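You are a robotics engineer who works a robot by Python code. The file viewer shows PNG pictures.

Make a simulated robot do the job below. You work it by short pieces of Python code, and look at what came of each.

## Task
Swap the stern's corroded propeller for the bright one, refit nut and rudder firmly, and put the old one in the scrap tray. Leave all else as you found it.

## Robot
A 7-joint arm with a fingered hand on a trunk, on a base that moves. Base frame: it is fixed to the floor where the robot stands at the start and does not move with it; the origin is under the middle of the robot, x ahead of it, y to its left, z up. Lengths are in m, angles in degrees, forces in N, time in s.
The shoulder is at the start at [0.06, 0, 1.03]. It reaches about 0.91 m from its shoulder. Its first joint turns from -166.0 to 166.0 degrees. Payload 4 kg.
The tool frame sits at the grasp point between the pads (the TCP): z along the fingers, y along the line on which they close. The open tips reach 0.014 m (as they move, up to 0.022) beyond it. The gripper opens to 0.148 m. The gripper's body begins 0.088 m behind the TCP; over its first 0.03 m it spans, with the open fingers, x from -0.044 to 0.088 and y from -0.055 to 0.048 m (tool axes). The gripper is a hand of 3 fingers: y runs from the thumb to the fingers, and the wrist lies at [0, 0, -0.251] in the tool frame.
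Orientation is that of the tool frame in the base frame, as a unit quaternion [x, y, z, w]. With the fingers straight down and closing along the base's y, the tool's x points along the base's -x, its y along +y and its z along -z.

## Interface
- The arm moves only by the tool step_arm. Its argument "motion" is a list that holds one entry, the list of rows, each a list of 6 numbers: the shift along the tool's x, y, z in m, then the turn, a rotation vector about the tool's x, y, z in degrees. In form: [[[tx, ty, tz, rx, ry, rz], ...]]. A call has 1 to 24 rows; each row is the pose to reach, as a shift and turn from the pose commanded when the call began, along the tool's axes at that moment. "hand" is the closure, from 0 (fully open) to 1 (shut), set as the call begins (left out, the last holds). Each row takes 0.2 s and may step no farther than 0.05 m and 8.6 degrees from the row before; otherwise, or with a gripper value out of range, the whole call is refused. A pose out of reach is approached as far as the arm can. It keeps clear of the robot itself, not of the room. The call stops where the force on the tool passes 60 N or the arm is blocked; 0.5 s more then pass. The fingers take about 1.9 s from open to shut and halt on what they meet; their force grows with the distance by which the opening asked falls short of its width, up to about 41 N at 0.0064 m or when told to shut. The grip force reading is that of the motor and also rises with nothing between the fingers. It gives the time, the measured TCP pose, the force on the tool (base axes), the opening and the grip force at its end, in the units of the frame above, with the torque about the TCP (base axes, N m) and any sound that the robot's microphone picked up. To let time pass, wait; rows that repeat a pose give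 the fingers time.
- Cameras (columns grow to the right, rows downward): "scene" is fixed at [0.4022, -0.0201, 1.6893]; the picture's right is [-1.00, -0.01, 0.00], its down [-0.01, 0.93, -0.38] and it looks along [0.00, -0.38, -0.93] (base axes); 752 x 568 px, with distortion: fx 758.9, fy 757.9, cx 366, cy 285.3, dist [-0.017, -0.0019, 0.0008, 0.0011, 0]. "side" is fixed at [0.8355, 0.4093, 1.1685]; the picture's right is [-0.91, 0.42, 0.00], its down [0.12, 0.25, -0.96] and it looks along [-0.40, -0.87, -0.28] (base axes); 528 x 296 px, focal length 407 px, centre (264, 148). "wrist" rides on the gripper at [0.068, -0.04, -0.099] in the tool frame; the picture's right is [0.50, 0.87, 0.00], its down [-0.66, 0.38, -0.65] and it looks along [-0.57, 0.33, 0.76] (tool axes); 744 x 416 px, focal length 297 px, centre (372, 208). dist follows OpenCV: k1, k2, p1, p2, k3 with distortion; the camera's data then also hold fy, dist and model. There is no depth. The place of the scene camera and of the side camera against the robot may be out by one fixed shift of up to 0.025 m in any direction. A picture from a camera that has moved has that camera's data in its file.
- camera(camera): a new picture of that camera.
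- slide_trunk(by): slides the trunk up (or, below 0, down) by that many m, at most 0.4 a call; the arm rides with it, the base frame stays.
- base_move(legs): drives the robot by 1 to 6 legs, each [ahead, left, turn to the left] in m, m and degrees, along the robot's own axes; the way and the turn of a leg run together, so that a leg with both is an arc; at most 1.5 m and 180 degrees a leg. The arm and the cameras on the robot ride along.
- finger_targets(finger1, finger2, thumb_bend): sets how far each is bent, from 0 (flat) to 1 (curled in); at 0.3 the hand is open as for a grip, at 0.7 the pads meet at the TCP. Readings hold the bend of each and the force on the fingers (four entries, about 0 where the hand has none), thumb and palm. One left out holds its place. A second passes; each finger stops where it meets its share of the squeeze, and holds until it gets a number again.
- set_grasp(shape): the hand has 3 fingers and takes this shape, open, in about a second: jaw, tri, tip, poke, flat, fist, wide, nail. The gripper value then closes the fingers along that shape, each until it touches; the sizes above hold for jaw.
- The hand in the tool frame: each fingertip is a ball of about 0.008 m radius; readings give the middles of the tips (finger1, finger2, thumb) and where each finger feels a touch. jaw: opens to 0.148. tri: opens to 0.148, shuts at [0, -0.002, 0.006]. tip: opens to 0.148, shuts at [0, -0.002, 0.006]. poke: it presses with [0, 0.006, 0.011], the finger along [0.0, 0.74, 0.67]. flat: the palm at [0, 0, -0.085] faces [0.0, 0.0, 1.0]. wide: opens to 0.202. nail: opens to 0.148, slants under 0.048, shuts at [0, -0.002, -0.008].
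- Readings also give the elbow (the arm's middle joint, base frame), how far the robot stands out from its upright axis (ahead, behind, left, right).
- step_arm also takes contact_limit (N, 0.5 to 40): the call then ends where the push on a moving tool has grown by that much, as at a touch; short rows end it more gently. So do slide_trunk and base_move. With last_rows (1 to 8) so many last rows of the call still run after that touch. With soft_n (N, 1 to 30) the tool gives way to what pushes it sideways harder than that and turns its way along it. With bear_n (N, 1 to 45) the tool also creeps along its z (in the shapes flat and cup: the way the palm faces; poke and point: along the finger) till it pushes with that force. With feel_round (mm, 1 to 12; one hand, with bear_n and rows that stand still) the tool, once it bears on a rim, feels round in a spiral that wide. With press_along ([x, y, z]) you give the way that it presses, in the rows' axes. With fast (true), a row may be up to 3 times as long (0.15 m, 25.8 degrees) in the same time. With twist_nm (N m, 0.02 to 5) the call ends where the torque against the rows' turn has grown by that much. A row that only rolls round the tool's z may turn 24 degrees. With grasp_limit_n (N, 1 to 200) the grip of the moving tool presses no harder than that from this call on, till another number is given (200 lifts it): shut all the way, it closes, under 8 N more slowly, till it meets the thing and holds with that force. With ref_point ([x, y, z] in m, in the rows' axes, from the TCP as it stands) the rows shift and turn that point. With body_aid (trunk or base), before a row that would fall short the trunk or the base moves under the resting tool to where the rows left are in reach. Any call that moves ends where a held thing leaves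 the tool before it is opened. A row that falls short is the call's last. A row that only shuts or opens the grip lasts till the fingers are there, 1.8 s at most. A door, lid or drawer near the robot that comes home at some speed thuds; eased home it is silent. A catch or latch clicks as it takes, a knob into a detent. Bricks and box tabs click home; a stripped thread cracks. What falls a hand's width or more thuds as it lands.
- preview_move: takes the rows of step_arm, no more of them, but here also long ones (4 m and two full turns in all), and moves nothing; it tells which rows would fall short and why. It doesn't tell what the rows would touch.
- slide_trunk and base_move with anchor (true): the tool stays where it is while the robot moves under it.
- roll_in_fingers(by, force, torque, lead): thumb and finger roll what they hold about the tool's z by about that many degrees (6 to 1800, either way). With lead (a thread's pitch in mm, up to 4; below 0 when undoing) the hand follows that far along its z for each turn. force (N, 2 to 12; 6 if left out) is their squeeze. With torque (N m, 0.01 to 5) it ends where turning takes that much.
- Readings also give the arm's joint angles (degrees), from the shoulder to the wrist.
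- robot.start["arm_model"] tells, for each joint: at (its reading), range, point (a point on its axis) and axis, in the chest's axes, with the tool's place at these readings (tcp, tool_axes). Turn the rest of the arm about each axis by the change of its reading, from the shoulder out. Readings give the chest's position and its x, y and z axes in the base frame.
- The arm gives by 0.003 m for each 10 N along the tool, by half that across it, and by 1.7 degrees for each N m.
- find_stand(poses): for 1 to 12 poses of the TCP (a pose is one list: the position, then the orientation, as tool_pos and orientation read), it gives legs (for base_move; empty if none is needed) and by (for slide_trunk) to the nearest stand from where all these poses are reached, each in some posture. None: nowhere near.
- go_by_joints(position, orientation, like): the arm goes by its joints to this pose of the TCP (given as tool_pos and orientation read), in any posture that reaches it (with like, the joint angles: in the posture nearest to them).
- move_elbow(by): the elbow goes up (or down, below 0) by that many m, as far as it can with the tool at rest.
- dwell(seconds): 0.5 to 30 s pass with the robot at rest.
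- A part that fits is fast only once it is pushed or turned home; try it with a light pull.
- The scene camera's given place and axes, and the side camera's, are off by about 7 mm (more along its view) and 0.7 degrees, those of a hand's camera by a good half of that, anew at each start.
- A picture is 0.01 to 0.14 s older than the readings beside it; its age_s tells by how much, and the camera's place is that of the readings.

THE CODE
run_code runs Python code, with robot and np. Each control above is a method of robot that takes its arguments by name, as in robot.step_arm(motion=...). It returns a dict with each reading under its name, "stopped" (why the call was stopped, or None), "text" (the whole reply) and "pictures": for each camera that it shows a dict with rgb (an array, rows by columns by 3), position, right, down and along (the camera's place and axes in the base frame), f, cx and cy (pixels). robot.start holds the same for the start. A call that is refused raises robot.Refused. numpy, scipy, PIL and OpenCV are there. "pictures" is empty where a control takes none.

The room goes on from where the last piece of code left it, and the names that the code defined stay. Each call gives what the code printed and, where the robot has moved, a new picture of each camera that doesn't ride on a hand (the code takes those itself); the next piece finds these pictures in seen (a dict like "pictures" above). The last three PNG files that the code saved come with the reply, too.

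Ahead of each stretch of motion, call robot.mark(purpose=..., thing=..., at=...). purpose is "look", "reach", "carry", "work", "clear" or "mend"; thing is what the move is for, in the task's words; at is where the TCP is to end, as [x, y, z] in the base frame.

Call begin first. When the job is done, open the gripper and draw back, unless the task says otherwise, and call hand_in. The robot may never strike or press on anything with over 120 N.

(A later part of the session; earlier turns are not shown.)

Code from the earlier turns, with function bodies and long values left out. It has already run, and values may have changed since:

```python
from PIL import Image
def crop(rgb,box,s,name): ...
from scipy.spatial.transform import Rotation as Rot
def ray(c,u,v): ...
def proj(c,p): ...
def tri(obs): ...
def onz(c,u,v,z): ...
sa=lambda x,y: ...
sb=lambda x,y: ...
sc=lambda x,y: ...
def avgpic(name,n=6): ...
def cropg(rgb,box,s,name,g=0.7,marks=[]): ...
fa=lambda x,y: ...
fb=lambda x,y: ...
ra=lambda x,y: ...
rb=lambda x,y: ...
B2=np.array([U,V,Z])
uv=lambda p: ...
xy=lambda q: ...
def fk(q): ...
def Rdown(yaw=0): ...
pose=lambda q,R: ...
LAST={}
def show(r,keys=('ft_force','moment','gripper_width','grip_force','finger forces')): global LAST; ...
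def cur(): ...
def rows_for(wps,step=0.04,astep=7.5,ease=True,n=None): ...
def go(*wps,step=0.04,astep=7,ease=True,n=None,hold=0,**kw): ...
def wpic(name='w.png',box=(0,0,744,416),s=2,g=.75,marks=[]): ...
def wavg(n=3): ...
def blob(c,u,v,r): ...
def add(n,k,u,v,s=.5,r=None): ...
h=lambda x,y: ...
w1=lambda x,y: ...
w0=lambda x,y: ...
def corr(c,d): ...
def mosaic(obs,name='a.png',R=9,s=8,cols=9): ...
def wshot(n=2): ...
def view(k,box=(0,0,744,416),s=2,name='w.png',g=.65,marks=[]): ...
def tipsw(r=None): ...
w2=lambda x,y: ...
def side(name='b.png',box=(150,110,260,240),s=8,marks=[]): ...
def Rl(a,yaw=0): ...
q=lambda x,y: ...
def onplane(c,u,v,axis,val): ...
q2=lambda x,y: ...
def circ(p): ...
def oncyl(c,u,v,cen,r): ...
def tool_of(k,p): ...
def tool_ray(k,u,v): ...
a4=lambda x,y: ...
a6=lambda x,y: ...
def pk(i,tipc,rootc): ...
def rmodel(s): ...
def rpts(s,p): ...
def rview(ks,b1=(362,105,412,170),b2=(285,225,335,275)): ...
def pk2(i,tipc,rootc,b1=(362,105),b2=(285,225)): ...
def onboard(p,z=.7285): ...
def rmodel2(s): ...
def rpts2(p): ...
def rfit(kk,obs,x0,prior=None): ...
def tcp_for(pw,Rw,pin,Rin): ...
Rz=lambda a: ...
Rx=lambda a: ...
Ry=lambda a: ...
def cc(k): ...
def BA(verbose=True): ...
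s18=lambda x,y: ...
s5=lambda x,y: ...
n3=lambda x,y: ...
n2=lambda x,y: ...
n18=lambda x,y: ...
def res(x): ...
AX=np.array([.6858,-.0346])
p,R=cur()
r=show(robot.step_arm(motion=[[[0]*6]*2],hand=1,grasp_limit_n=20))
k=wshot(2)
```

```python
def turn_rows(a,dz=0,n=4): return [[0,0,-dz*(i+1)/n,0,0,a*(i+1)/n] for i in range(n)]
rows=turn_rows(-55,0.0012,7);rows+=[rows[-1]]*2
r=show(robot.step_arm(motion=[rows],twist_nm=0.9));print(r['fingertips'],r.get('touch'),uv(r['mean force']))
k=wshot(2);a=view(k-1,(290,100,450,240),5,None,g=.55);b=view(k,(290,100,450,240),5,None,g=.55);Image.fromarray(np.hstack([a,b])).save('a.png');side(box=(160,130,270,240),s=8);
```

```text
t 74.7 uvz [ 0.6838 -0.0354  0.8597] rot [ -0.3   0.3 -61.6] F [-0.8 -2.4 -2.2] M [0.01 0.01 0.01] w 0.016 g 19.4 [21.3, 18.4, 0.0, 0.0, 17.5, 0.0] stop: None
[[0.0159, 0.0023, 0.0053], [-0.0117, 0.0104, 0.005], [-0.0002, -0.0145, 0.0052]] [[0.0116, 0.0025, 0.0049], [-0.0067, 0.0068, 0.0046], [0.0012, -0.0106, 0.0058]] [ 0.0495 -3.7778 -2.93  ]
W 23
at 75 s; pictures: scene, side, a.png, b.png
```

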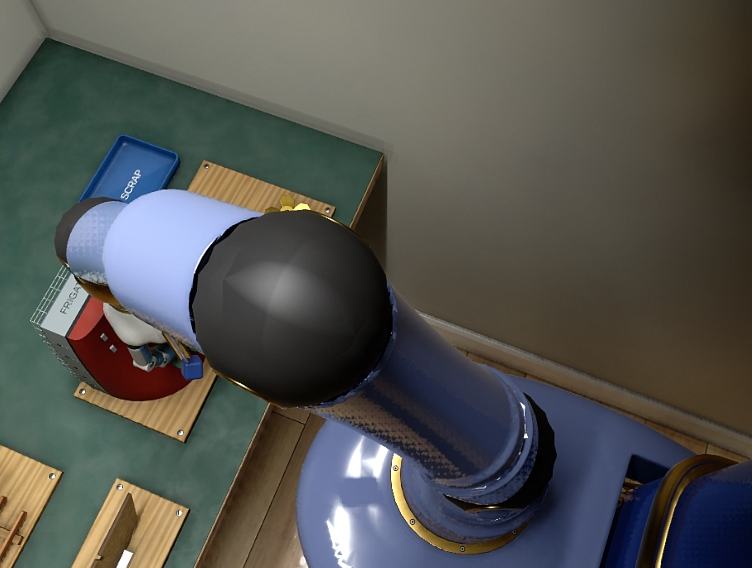

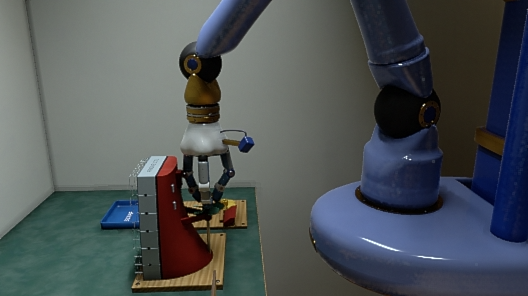

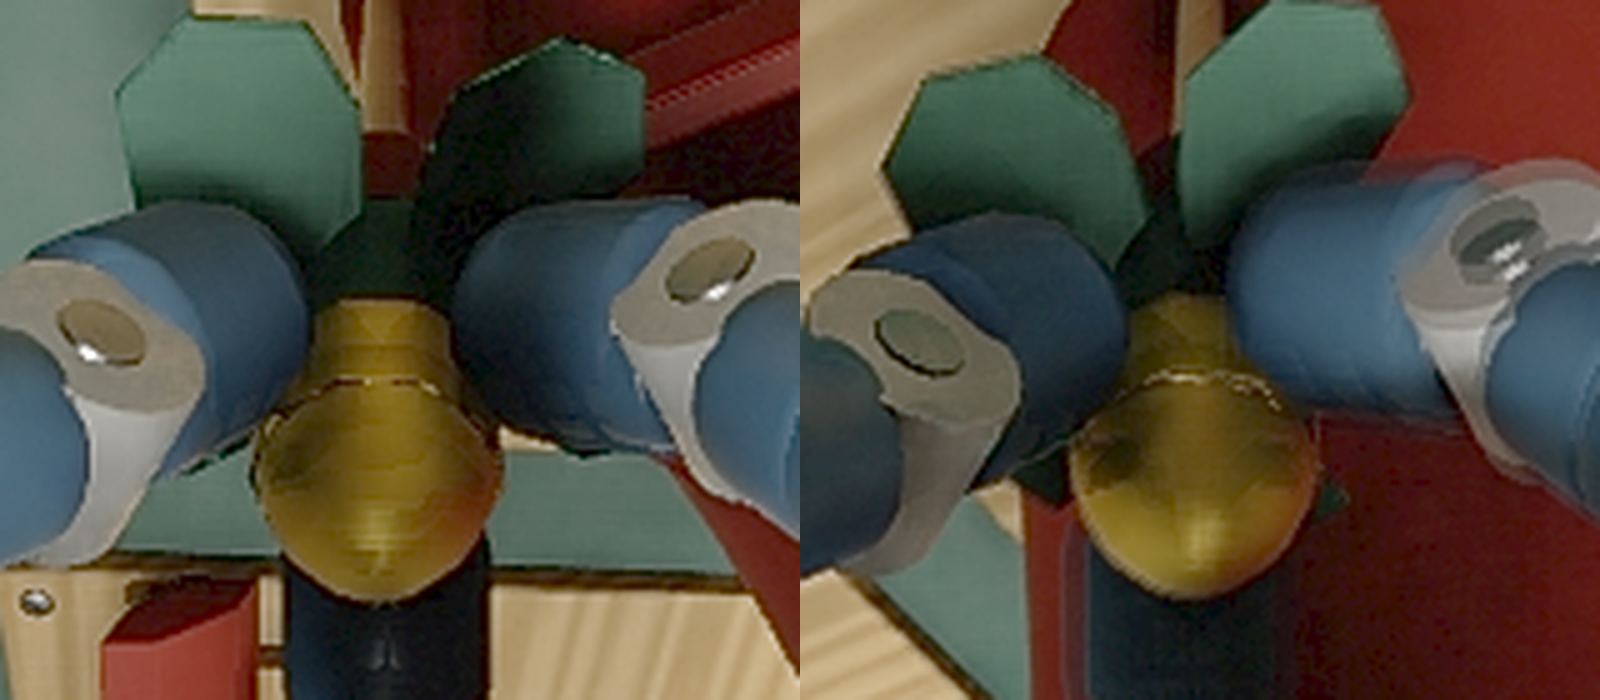

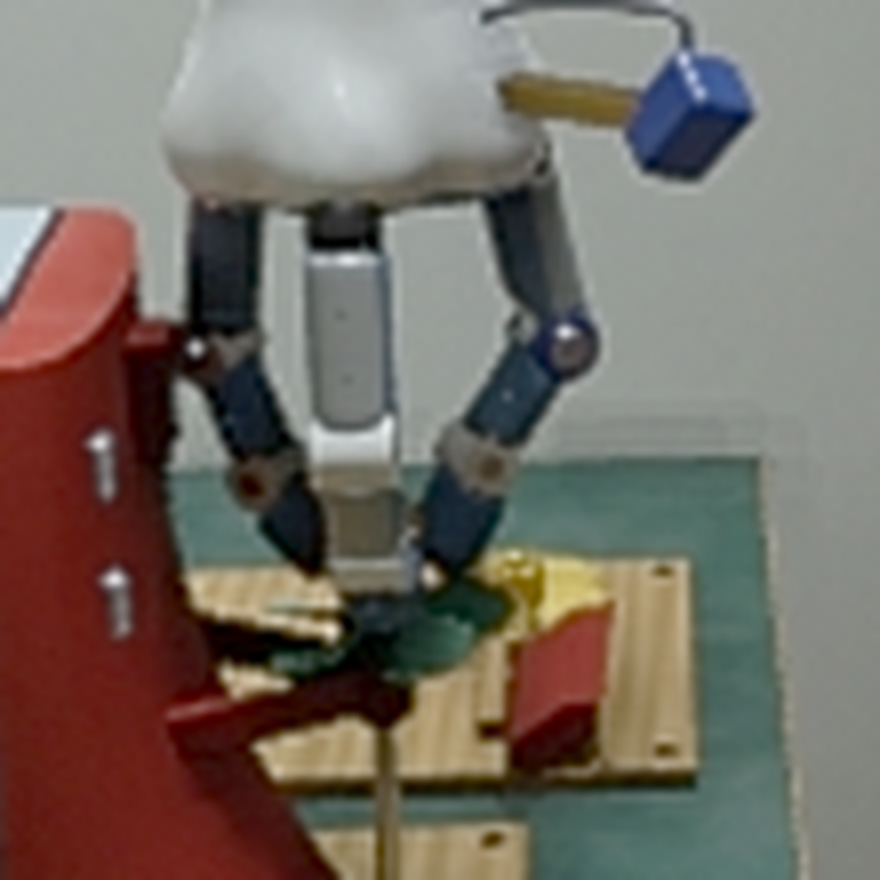

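```python
rows=[[0]*6]+turn_rows(55,-0.0008,4)
r=show(robot.step_arm(motion=[rows],hand=0.80));print(r['fingertips'])
k=wshot(2);a=view(22,(290,100,450,240),5,None,g=.55);b=view(k,(290,100,450,240),5,None,g=.55);Image.fromarray(np.hstack([a,b])).save('a.png');side(box=(160,130,270,240),s=8);
```

```text
t 78.6 uvz [ 0.6847 -0.0357  0.8615] rot [   0.1    0.3 -117. ] F [-0.4  0.7  0.4] M [ 0.01  0.   -0.01] w 0.0295 g 0.0 [0.0, 0.0, 0.0, 0.0, 0.1, 0.0] stop: None
[[0.0195, 0.0108, 0.0055], [-0.0207, 0.0111, 0.0059], [0.0001, -0.0218, 0.0056]]
W 24
at 79 s; pictures: scene, side, a.png, b.png
```

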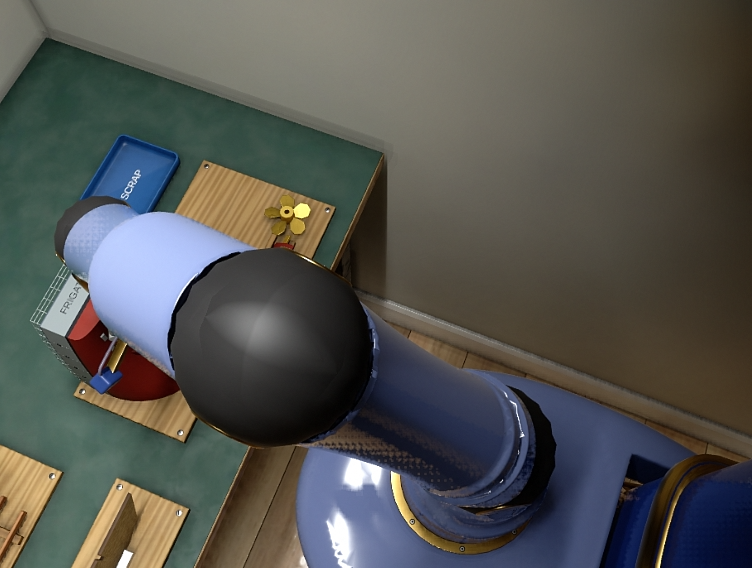

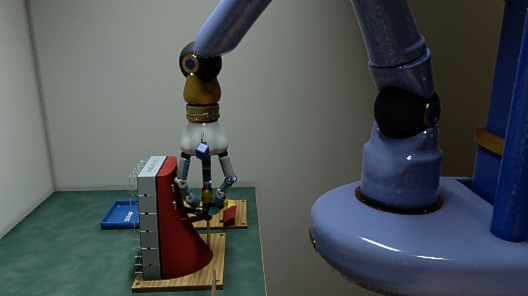

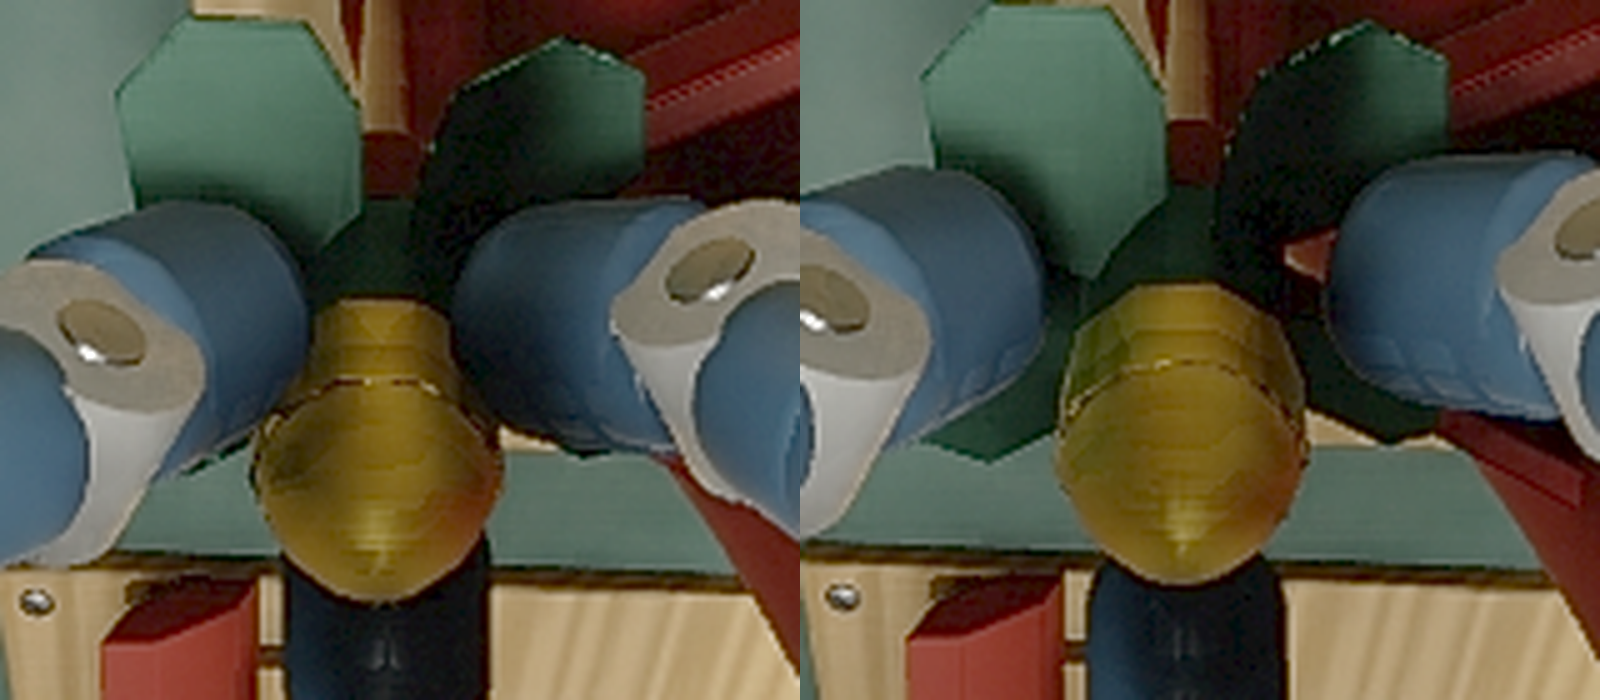

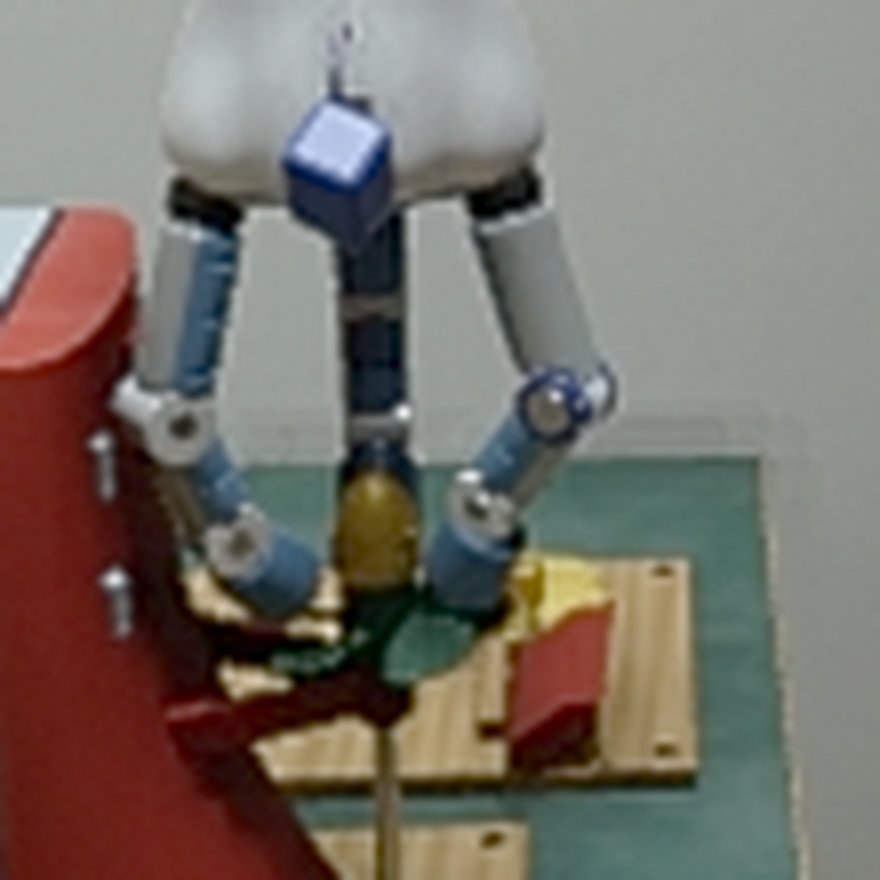

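```python
def brief(r,tag=''):
    global LAST
    LAST=r
    e=B2@Rot.from_matrix(Rot.from_quat(r['orientation']).as_matrix()@Rdown().T).as_rotvec(degrees=True)
    t=np.array(r['fingertips']);ang=np.degrees(np.arctan2(t[:,1],t[:,0])).round(0)
    mf=uv(r['mean force']).round(1) if r.get('mean force') is not None else uv(r['ft_force']).round(1)
    print(tag,r['time_s'],uv(r['tool_pos']),e.round(1),'F',mf,'Mz',r['moment'][2],'g',r['grip_force'],[r['finger forces'][i] for i in(0,1,4)],ang,r['stopped'] or '',[l for l in r['text'].split('\n') if 'heard' in l] or '')
    return r
TURNS=0
def undo_stroke(pull=.0013,lead=.0002,g=8):
    global TURNS
    rows=[[0]*6]+turn_rows(-56,pull,3);rows+=[rows[-1]]*2
    r=brief(robot.step_arm(motion=[rows],hand=1,grasp_limit_n=g),'turn');TURNS+=56
    if r['stopped'] or r['mean force'][2]>-0.7 or r['grip_force']<3: return False
    r=brief(robot.step_arm(motion=[[[0]*6]+turn_rows(56,-(pull-lead),3)],hand=0.80),'back')
    return r['stopped'] is None
for i in range(3):
    if not undo_stroke(): break
k=wshot(2);a=view(24,(290,100,450,240),5,None,g=.55);b=view(k,(290,100,450,240),5,None,g=.55);Image.fromarray(np.hstack([a,b])).save('a.png');side(box=(160,130,270,240),s=8);
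```

```text
turn 81.3 [ 0.6853 -0.0348  0.8634] [ -0.2   0.3 -60.9] F [-1.   1.4 -0.8] Mz -0.06 g 6.5 [6.3, 3.6, 4.5] [ 34. 151. -92.]  
back 84.0 [ 0.6863 -0.0351  0.8604] [  -0.1    0.4 -117.1] F [-0.8  0.3  0.5] Mz 0.01 g 0.1 [0.0, 0.1, 0.0] [ 27. 152. -89.]  
turn 86.2 [ 0.685  -0.0358  0.8622] [ -0.1   0.4 -60.9] F [-1.9  1.5 -1.5] Mz -0.04 g 7.8 [7.0, 6.2, 8.0] [ 32. 152. -90.]  
back 88.3 [ 0.6855 -0.0337  0.8621] [  -0.2    0.2 -117.2] F [-0.3 -0.   0.4] Mz 0.0 g 0.1 [0.0, 0.0, 0.0] [ 31. 151. -91.]  
turn 90.3 [ 0.6851 -0.0349  0.8623] [ -0.2   0.2 -60.7] F [-1.4  2.1 -0.2] Mz -0.03 g 7.9 [7.8, 6.3, 7.7] [ 35. 147. -91.]  
W 25
at 90 s; pictures: scene, side, a.png, b.png
```

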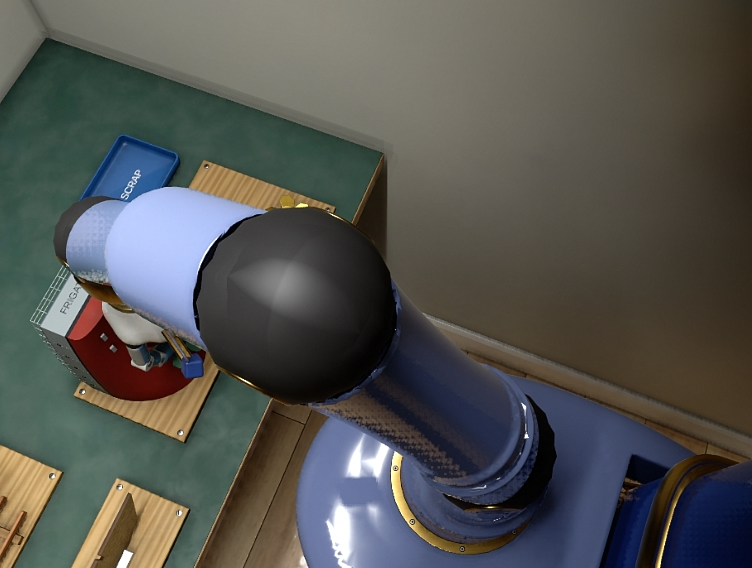

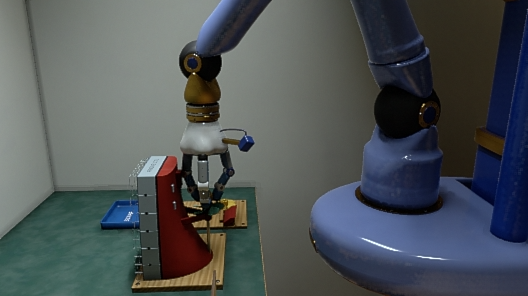

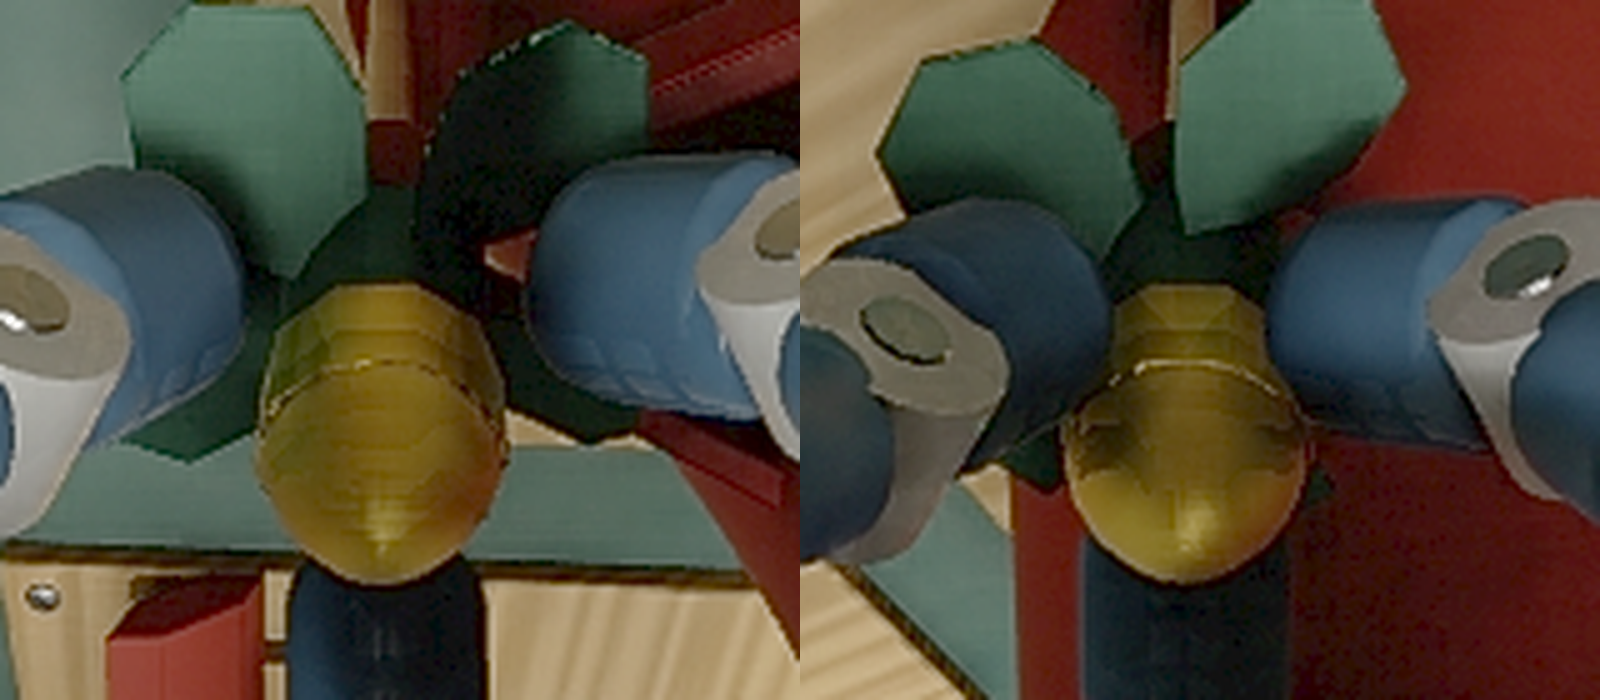

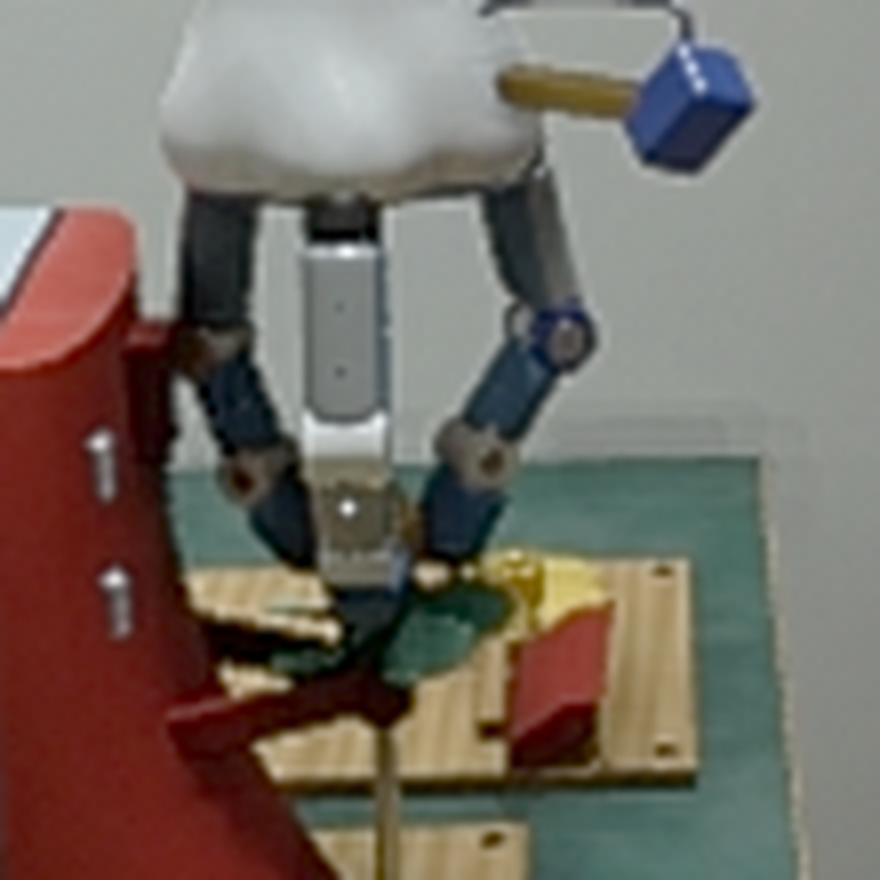

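```python
r=brief(robot.step_arm(motion=[[[0,0,-.002,0,0,0]]*4]),'pull')
k=wshot(2);a=view(k-1,(290,100,450,240),5,None,g=.55);b=view(k,(290,100,450,240),5,None,g=.55);Image.fromarray(np.hstack([a,b])).save('a.png')
```

```text
pull 91.2 [ 0.6853 -0.0348  0.8632] [ -0.1   0.1 -61.1] F [-0.9  0.6 -4.6] Mz -0.06 g 8.1 [7.1, 6.1, 7.7] [ 30. 147. -91.]  
W 26
at 91 s; pictures: scene, side, a.png
```

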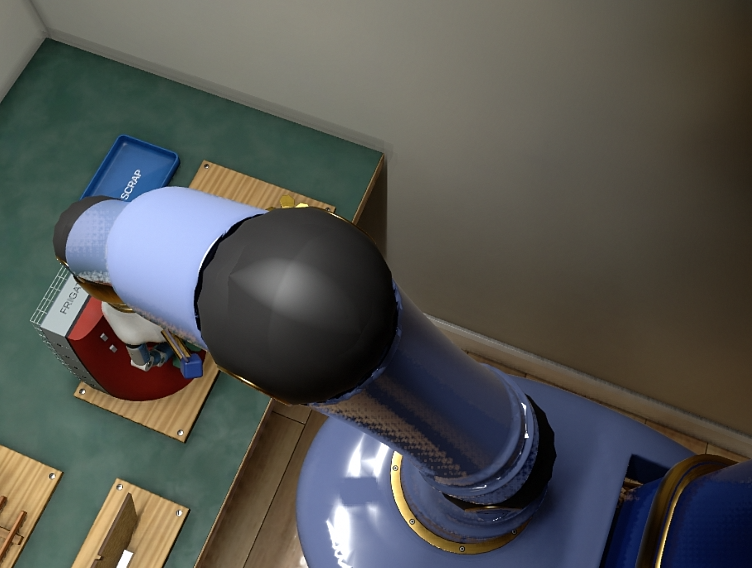

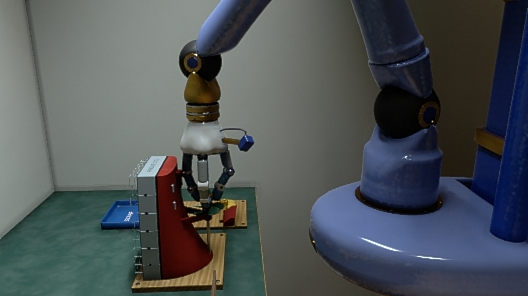

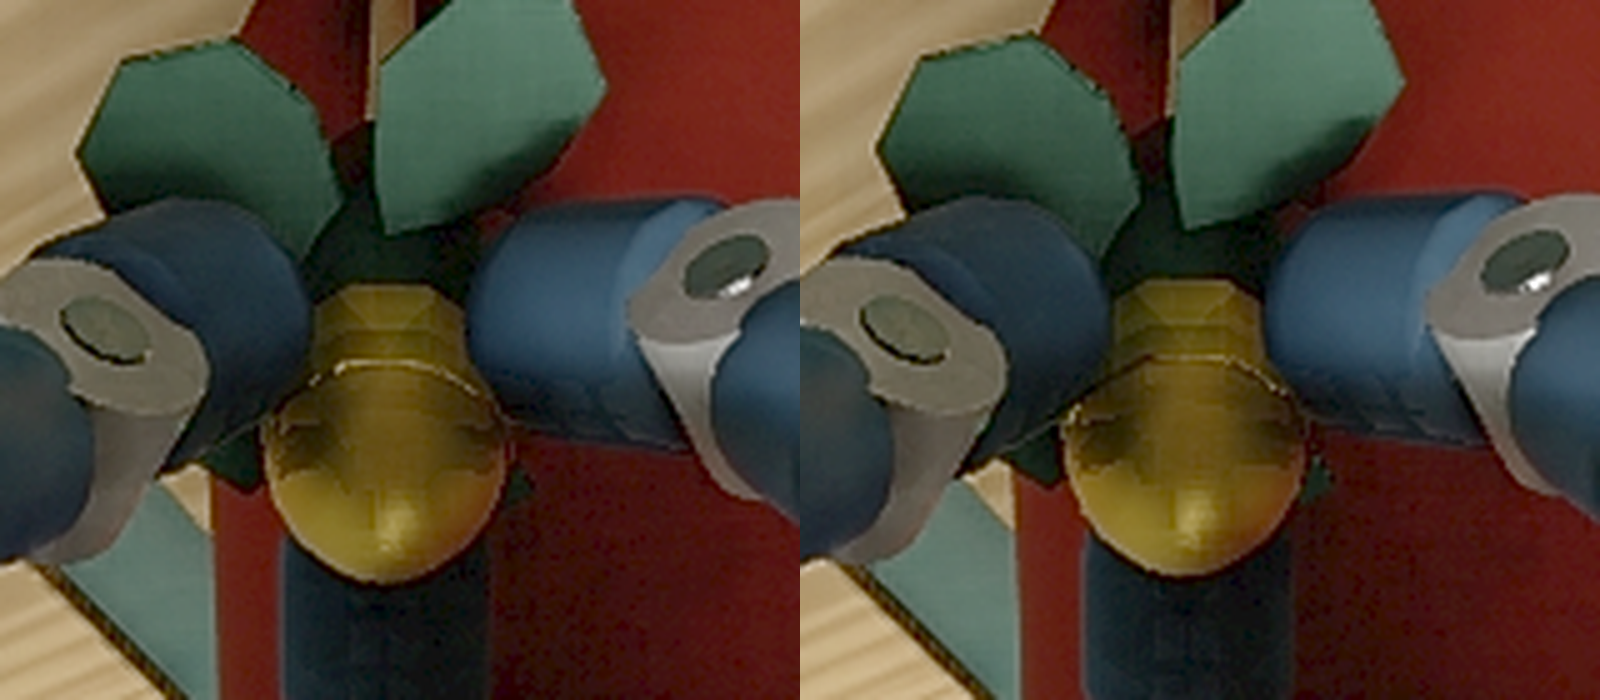

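```python
r=brief(robot.step_arm(motion=[[[0,0,.002,0,0,0]]+[[0,0,.002+a[2],0,0,a[5]] for a in turn_rows(56,-.0011,3)]],hand=0.80),'back')
def undo_stroke(pull=.0024,lead=.0002,g=8):
    global TURNS
    rows=[[0]*6]+turn_rows(-56,pull*.5,3);rows+=[[0,0,-pull,0,0,-56]]*2
    r=brief(robot.step_arm(motion=[rows],hand=1,grasp_limit_n=g),'turn');TURNS+=56
    if r['stopped'] or r['mean force'][2]>-0.9 or r['grip_force']<3: return False
    r=brief(robot.step_arm(motion=[[[0]*6]+turn_rows(56,-(pull-lead),3)],hand=0.80),'back')
    return r['stopped'] is None
for i in range(6):
    if not undo_stroke(): break
k=wshot(2);a=view(24,(290,100,450,240),5,None,g=.55);b=view(k,(290,100,450,240),5,None,g=.55);Image.fromarray(np.hstack([a,b])).save('a.png');side(box=(160,130,270,240),s=8);
```

```text
back 92.5 [ 0.6853 -0.0356  0.8632] [   0.1    0.4 -117.1] F [-0.2  0.  -0.2] Mz 0.0 g 0.1 [0.0, 0.0, 0.0] [ 28. 149. -91.]  
turn 94.4 [ 0.6848 -0.0356  0.8632] [ -0.1   0.4 -60.6] F [-3.1  0.8 -3.4] Mz 0.0 g 8.1 [7.0, 6.5, 8.6] [ 30. 149. -91.]  
Traceback (most recent call last):
  File "code50", line 11, in <module>
    if not undo_stroke(): break
           ~~~~~~~~~~~^^
  File "code50", line 7, in undo_stroke
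    if r['stopped'] or r['mean force'][2]>-0.9 or r['grip_force']<3: return False
                       ~^^^^^^^^^^^^^^
KeyError: 'mean force'
at 94 s; pictures: scene, side
```

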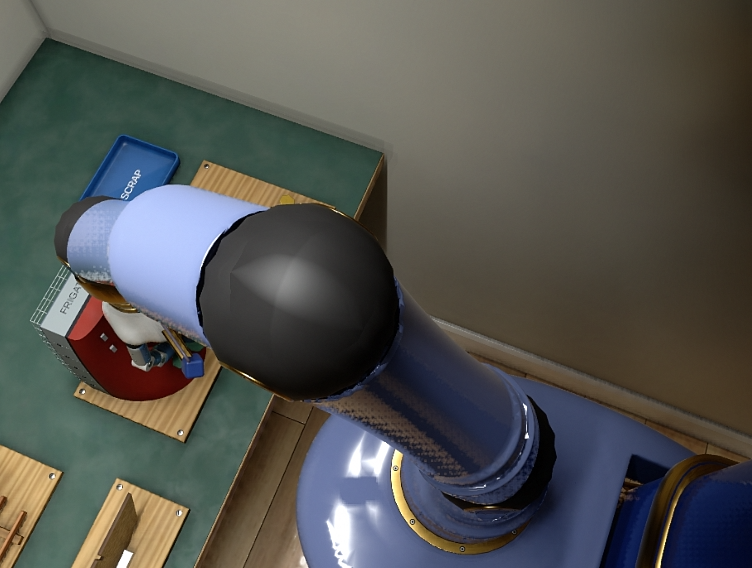

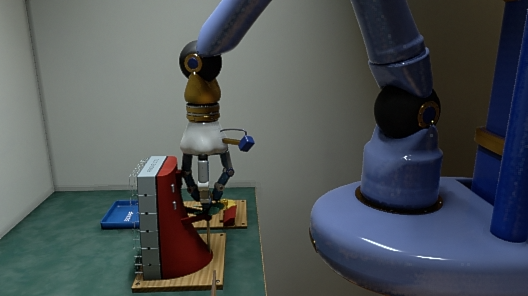

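```python
r=brief(robot.step_arm(motion=[[[0]*6]+turn_rows(56,-.0022,3)],hand=0.80),'back')
def undo_stroke(pull=.0024,lead=.0002,g=8,a=55):
    global TURNS
    rows=[[0]*6]+turn_rows(-a,pull*.5,3);rows+=[[0,0,-pull,0,0,-a]]*2
    r=brief(robot.step_arm(motion=[rows],hand=1,grasp_limit_n=g),'turn');TURNS+=a
    if r['stopped'] or r.get('mean force',r['ft_force'])[2]>-1.2 or r['grip_force']<3: return False
    r=brief(robot.step_arm(motion=[[[0]*6]+turn_rows(a,-(pull-lead),3)],hand=0.80),'back')
    return r['stopped'] is None
for i in range(6):
    if not undo_stroke(): break
k=wshot(2);a=view(24,(290,100,450,240),5,None,g=.55);b=view(k,(290,100,450,240),5,None,g=.55);Image.fromarray(np.hstack([a,b])).save('a.png');side(box=(160,130,270,240),s=8);print(TURNS)
```

```text
back 96.9 [ 0.6854 -0.0353  0.8636] [  -0.1    0.4 -117.1] F [0.1 0.  0.6] Mz -0.01 g 0.1 [0.0, 0.0, 0.0] [ 32. 152. -89.]  
turn 98.8 [ 0.6858 -0.0355  0.8641] [ -0.2   0.2 -62.2] F [-0.5 -0.5 -2.2] Mz -0.02 g 6.2 [4.6, 4.8, 5.0] [ 29. 150. -90.]  
back 100.9 [ 0.6867 -0.0347  0.8626] [  -0.2    0.4 -117.2] F [0.2 0.3 0.8] Mz -0.04 g 0.0 [0.0, 0.1, 0.1] [ 27. 151. -89.]  
turn 102.7 [ 0.6863 -0.0351  0.8631] [ -0.4   0.1 -61.8] F [-0.4  1.4 -2.7] Mz -0.03 g 7.7 [6.4, 7.7, 8.5] [ 30. 149. -91.]  
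back 104.8 [ 0.686  -0.0344  0.8632] [  -0.2    0.2 -117.3] F [-0.5 -0.7  0.5] Mz 0.01 g 0.1 [0.0, 0.0, 0.0] [ 32. 150. -91.]  
turn 107.1 [ 0.6858 -0.0342  0.8635] [ -0.1  -0.  -62. ] F [-0.6  0.8 -2.9] Mz -0.04 g 8.3 [7.0, 6.8, 7.0] [ 29. 148. -90.]  
back 109.2 [ 0.6855 -0.0342  0.863 ] [  -0.2    0.2 -117.3] F [-0.1 -0.  -0.3] Mz 0.02 g 0.0 [0.1, 0.0, 0.1] [ 30. 149. -90.]  
turn 110.9 [ 0.6849 -0.0336  0.864 ] [ -0.4   0.1 -61.7] F [-0.6  1.7 -3.8] Mz 0.04 g 8.2 [6.1, 6.8, 8.0] [ 29. 151. -89.]  
back 113.5 [ 0.6847 -0.0351  0.8629] [  -0.3    0.2 -117.1] F [ 0.1 -0.8  0.2] Mz -0.03 g 0.2 [0.0, 0.0, 0.0] [ 29. 149. -89.]  
turn 115.5 [ 0.6851 -0.0348  0.8633] [ -0.2   0.2 -61.8] F [-0.7  0.2 -2.9] Mz 0.01 g 7.8 [6.9, 5.9, 5.5] [ 33. 150. -89.]  
back 117.5 [ 0.685  -0.0347  0.8632] [  -0.2    0.4 -117. ] F [-0.   0.1  0.2] Mz -0.01 g 0.0 [0.0, 0.1, 0.1] [ 28. 151. -89.]  
turn 119.5 [ 0.6855 -0.0346  0.8643] [ -0.1   0.1 -61.8] F [ 0.4  2.2 -1.3] Mz -0.01 g 8.3 [7.0, 5.7, 6.5] [ 30. 152. -91.]  
back 121.6 [ 0.687  -0.0354  0.8639] [  -0.2    0.2 -117. ] F [-0.3  1.  -0.6] Mz 0.0 g 0.1 [0.0, 0.0, 0.1] [ 31. 149. -90.]  
W 27
554
at 122 s; pictures: scene, side, a.png, b.png
```

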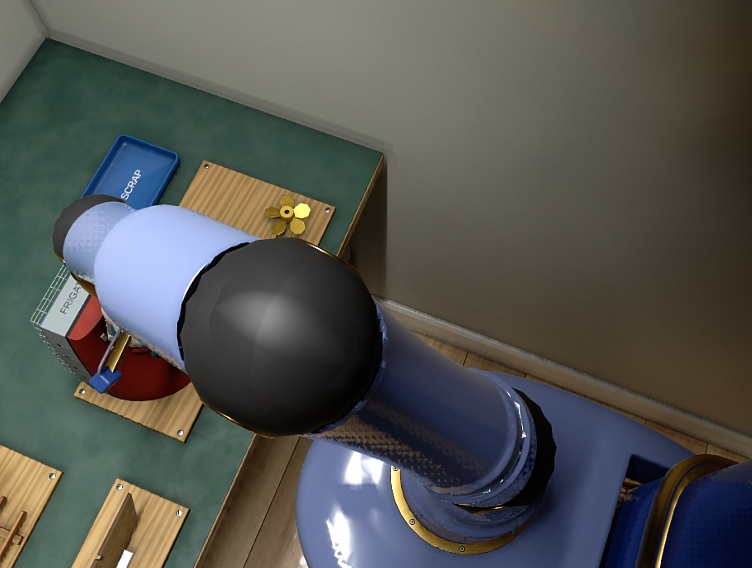

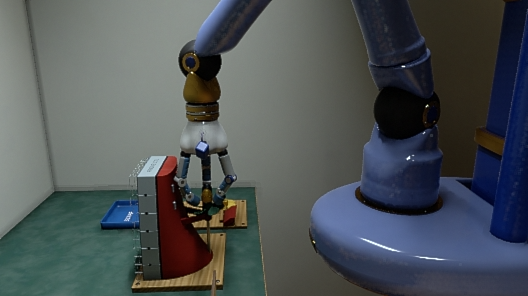

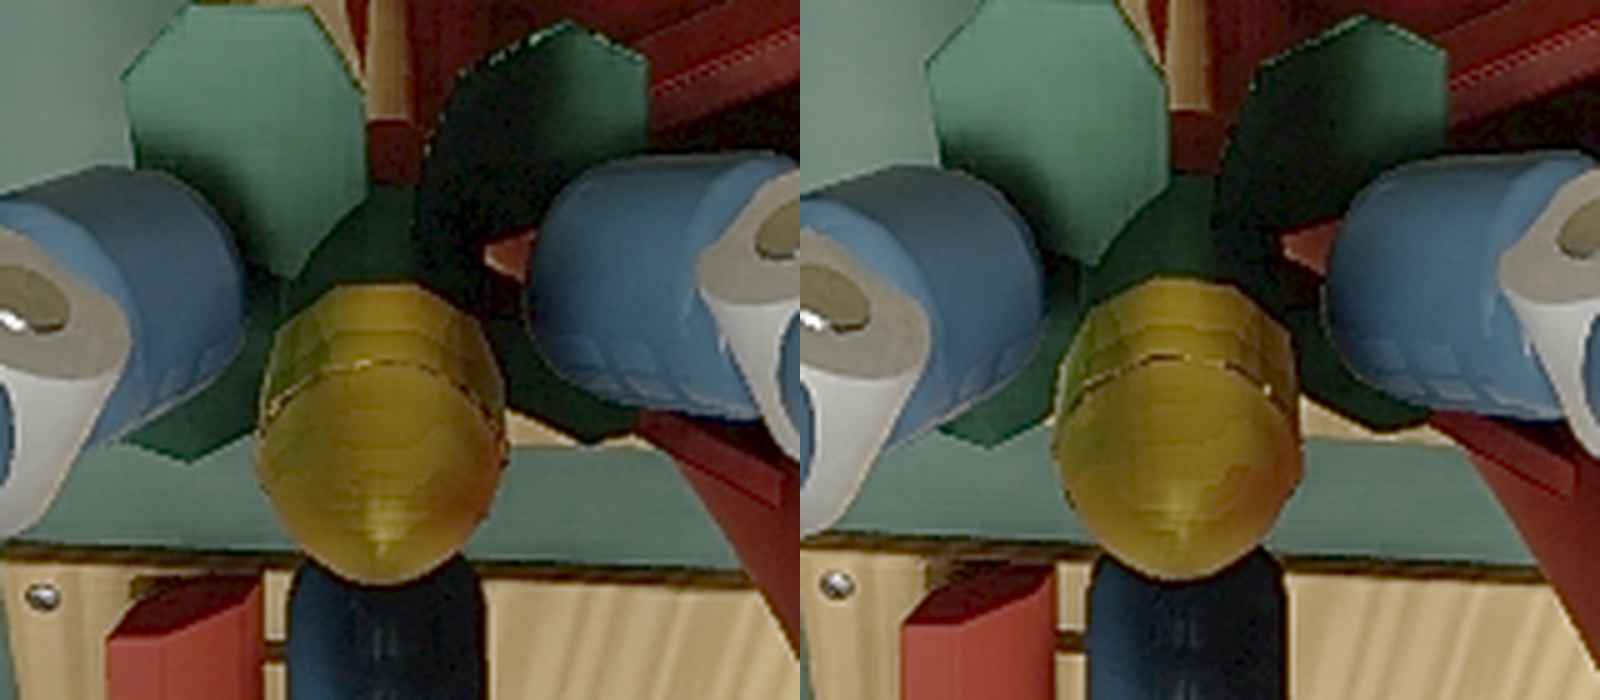

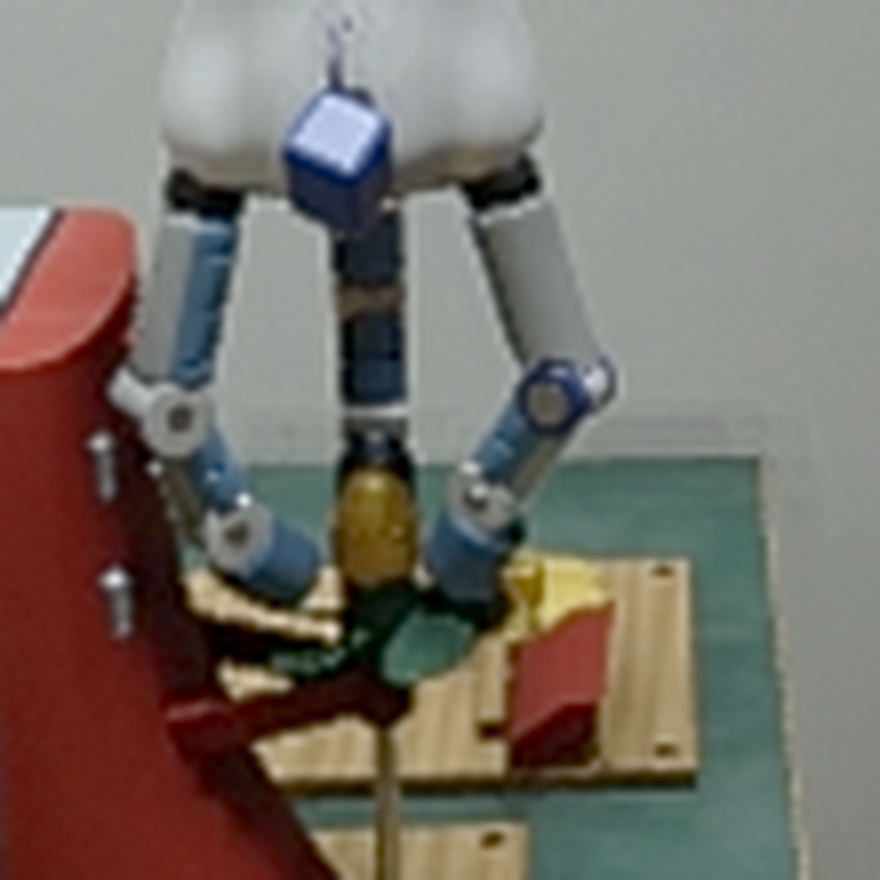

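```python
for i in range(8):
    if not undo_stroke(lead=.0001): break
k=wshot(2);a=view(24,(290,100,450,240),5,None,g=.55);b=view(k,(290,100,450,240),5,None,g=.55);Image.fromarray(np.hstack([a,b])).save('a.png');side(box=(160,130,270,240),s=8);print(TURNS)
```

```text
turn 124.2 [ 0.6861 -0.0359  0.8643] [ -0.3   0.1 -62.1] F [-0.3  1.3 -4. ] Mz 0.0 g 5.9 [4.9, 4.8, 4.7] [ 30. 153. -92.]  
back 126.3 [ 0.686  -0.0349  0.8642] [  -0.3    0.4 -117. ] F [-0.5  0.9 -0.9] Mz 0.0 g 0.1 [0.1, 0.0, 0.1] [ 31. 149. -90.]  
turn 128.6 [ 0.6861 -0.0348  0.8643] [ -0.1  -0.  -62. ] F [ 0.1 -0.5 -3.1] Mz -0.03 g 8.0 [7.1, 6.1, 6.8] [ 30. 152. -89.]  
back 131.2 [ 0.6849 -0.0347  0.8642] [  -0.2    0.1 -116.9] F [-0.2 -0.6  0.8] Mz -0.02 g 0.0 [0.0, 0.0, 0.0] [ 33. 150. -91.]  
turn 133.4 [ 0.6848 -0.0345  0.8646] [ -0.2  -0.  -61.8] F [-0.7 -0.5 -2. ] Mz -0.02 g 7.8 [5.2, 4.8, 5.2] [ 33. 152. -88.]  
back 135.6 [ 0.6857 -0.0354  0.8634] [  -0.3    0.2 -117.3] F [ 0.8  0.5 -0.7] Mz -0.04 g 0.1 [0.0, 0.0, 0.0] [ 31. 151. -90.]  
turn 137.6 [ 0.6844 -0.0356  0.8639] [ -0.1   0.4 -61.8] F [-0.8  3.4 -3.6] Mz -0.02 g 8.0 [7.7, 5.1, 6.2] [ 36. 152. -91.]  
back 140.0 [ 0.684  -0.036   0.8641] [  -0.2   -0.2 -117.1] F [ 0.1  0.4 -0.6] Mz 0.0 g 0.1 [0.1, 0.0, 0.0] [ 30. 151. -92.]  
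turn 142.3 [ 0.6845 -0.0353  0.8649] [ -0.    0.1 -61.9] F [-1.2 -1.4 -4.3] Mz -0.05 g 7.6 [5.5, 6.1, 7.1] [ 30. 148. -90.]  
back 144.8 [ 0.6849 -0.0349  0.8637] [   0.    -0.1 -117.2] F [-0.2  0.7  0.6] Mz 0.0 g 0.1 [0.0, 0.0, 0.1] [ 31. 150. -88.]  
turn 147.0 [ 0.6848 -0.0346  0.8641] [ -0.    0.1 -61.8] F [-0.   0.6 -3.3] Mz -0.03 g 8.1 [6.7, 6.0, 7.0] [ 32. 149. -90.]  
back 149.2 [ 0.6853 -0.0349  0.8638] [  -0.3    0.1 -117.2] F [-0.2 -0.2  0.2] Mz -0.01 g 0.2 [0.0, 0.0, 0.0] [ 33. 151. -89.]  
turn 151.2 [ 0.6849 -0.0346  0.864 ] [ -0.4   0.2 -61.6] F [-1.8  2.6 -3.4] Mz -0.03 g 7.9 [7.6, 6.3, 7.8] [ 32. 150. -94.]  
back 153.7 [ 0.6844 -0.0349  0.8642] [   0.     0.  -117.1] F [-0.2  0.5  0.1] Mz -0.02 g 0.1 [0.1, 0.0, 0.1] [ 32. 150. -91.]  
turn 155.7 [ 0.6848 -0.035   0.8648] [  0.1   0.  -61.8] F [-1.5  0.5 -4.2] Mz -0.05 g 7.5 [7.1, 5.6, 6.6] [ 33. 149. -90.]  
back 158.2 [ 0.6852 -0.0361  0.8646] [  -0.2    0.1 -117.2] F [-0.8 -0.2 -0.1] Mz 0.01 g 0.1 [0.1, 0.0, 0.0] [ 31. 150. -91.]  
W 28
994
at 158 s; pictures: scene, side, a.png, b.png
```

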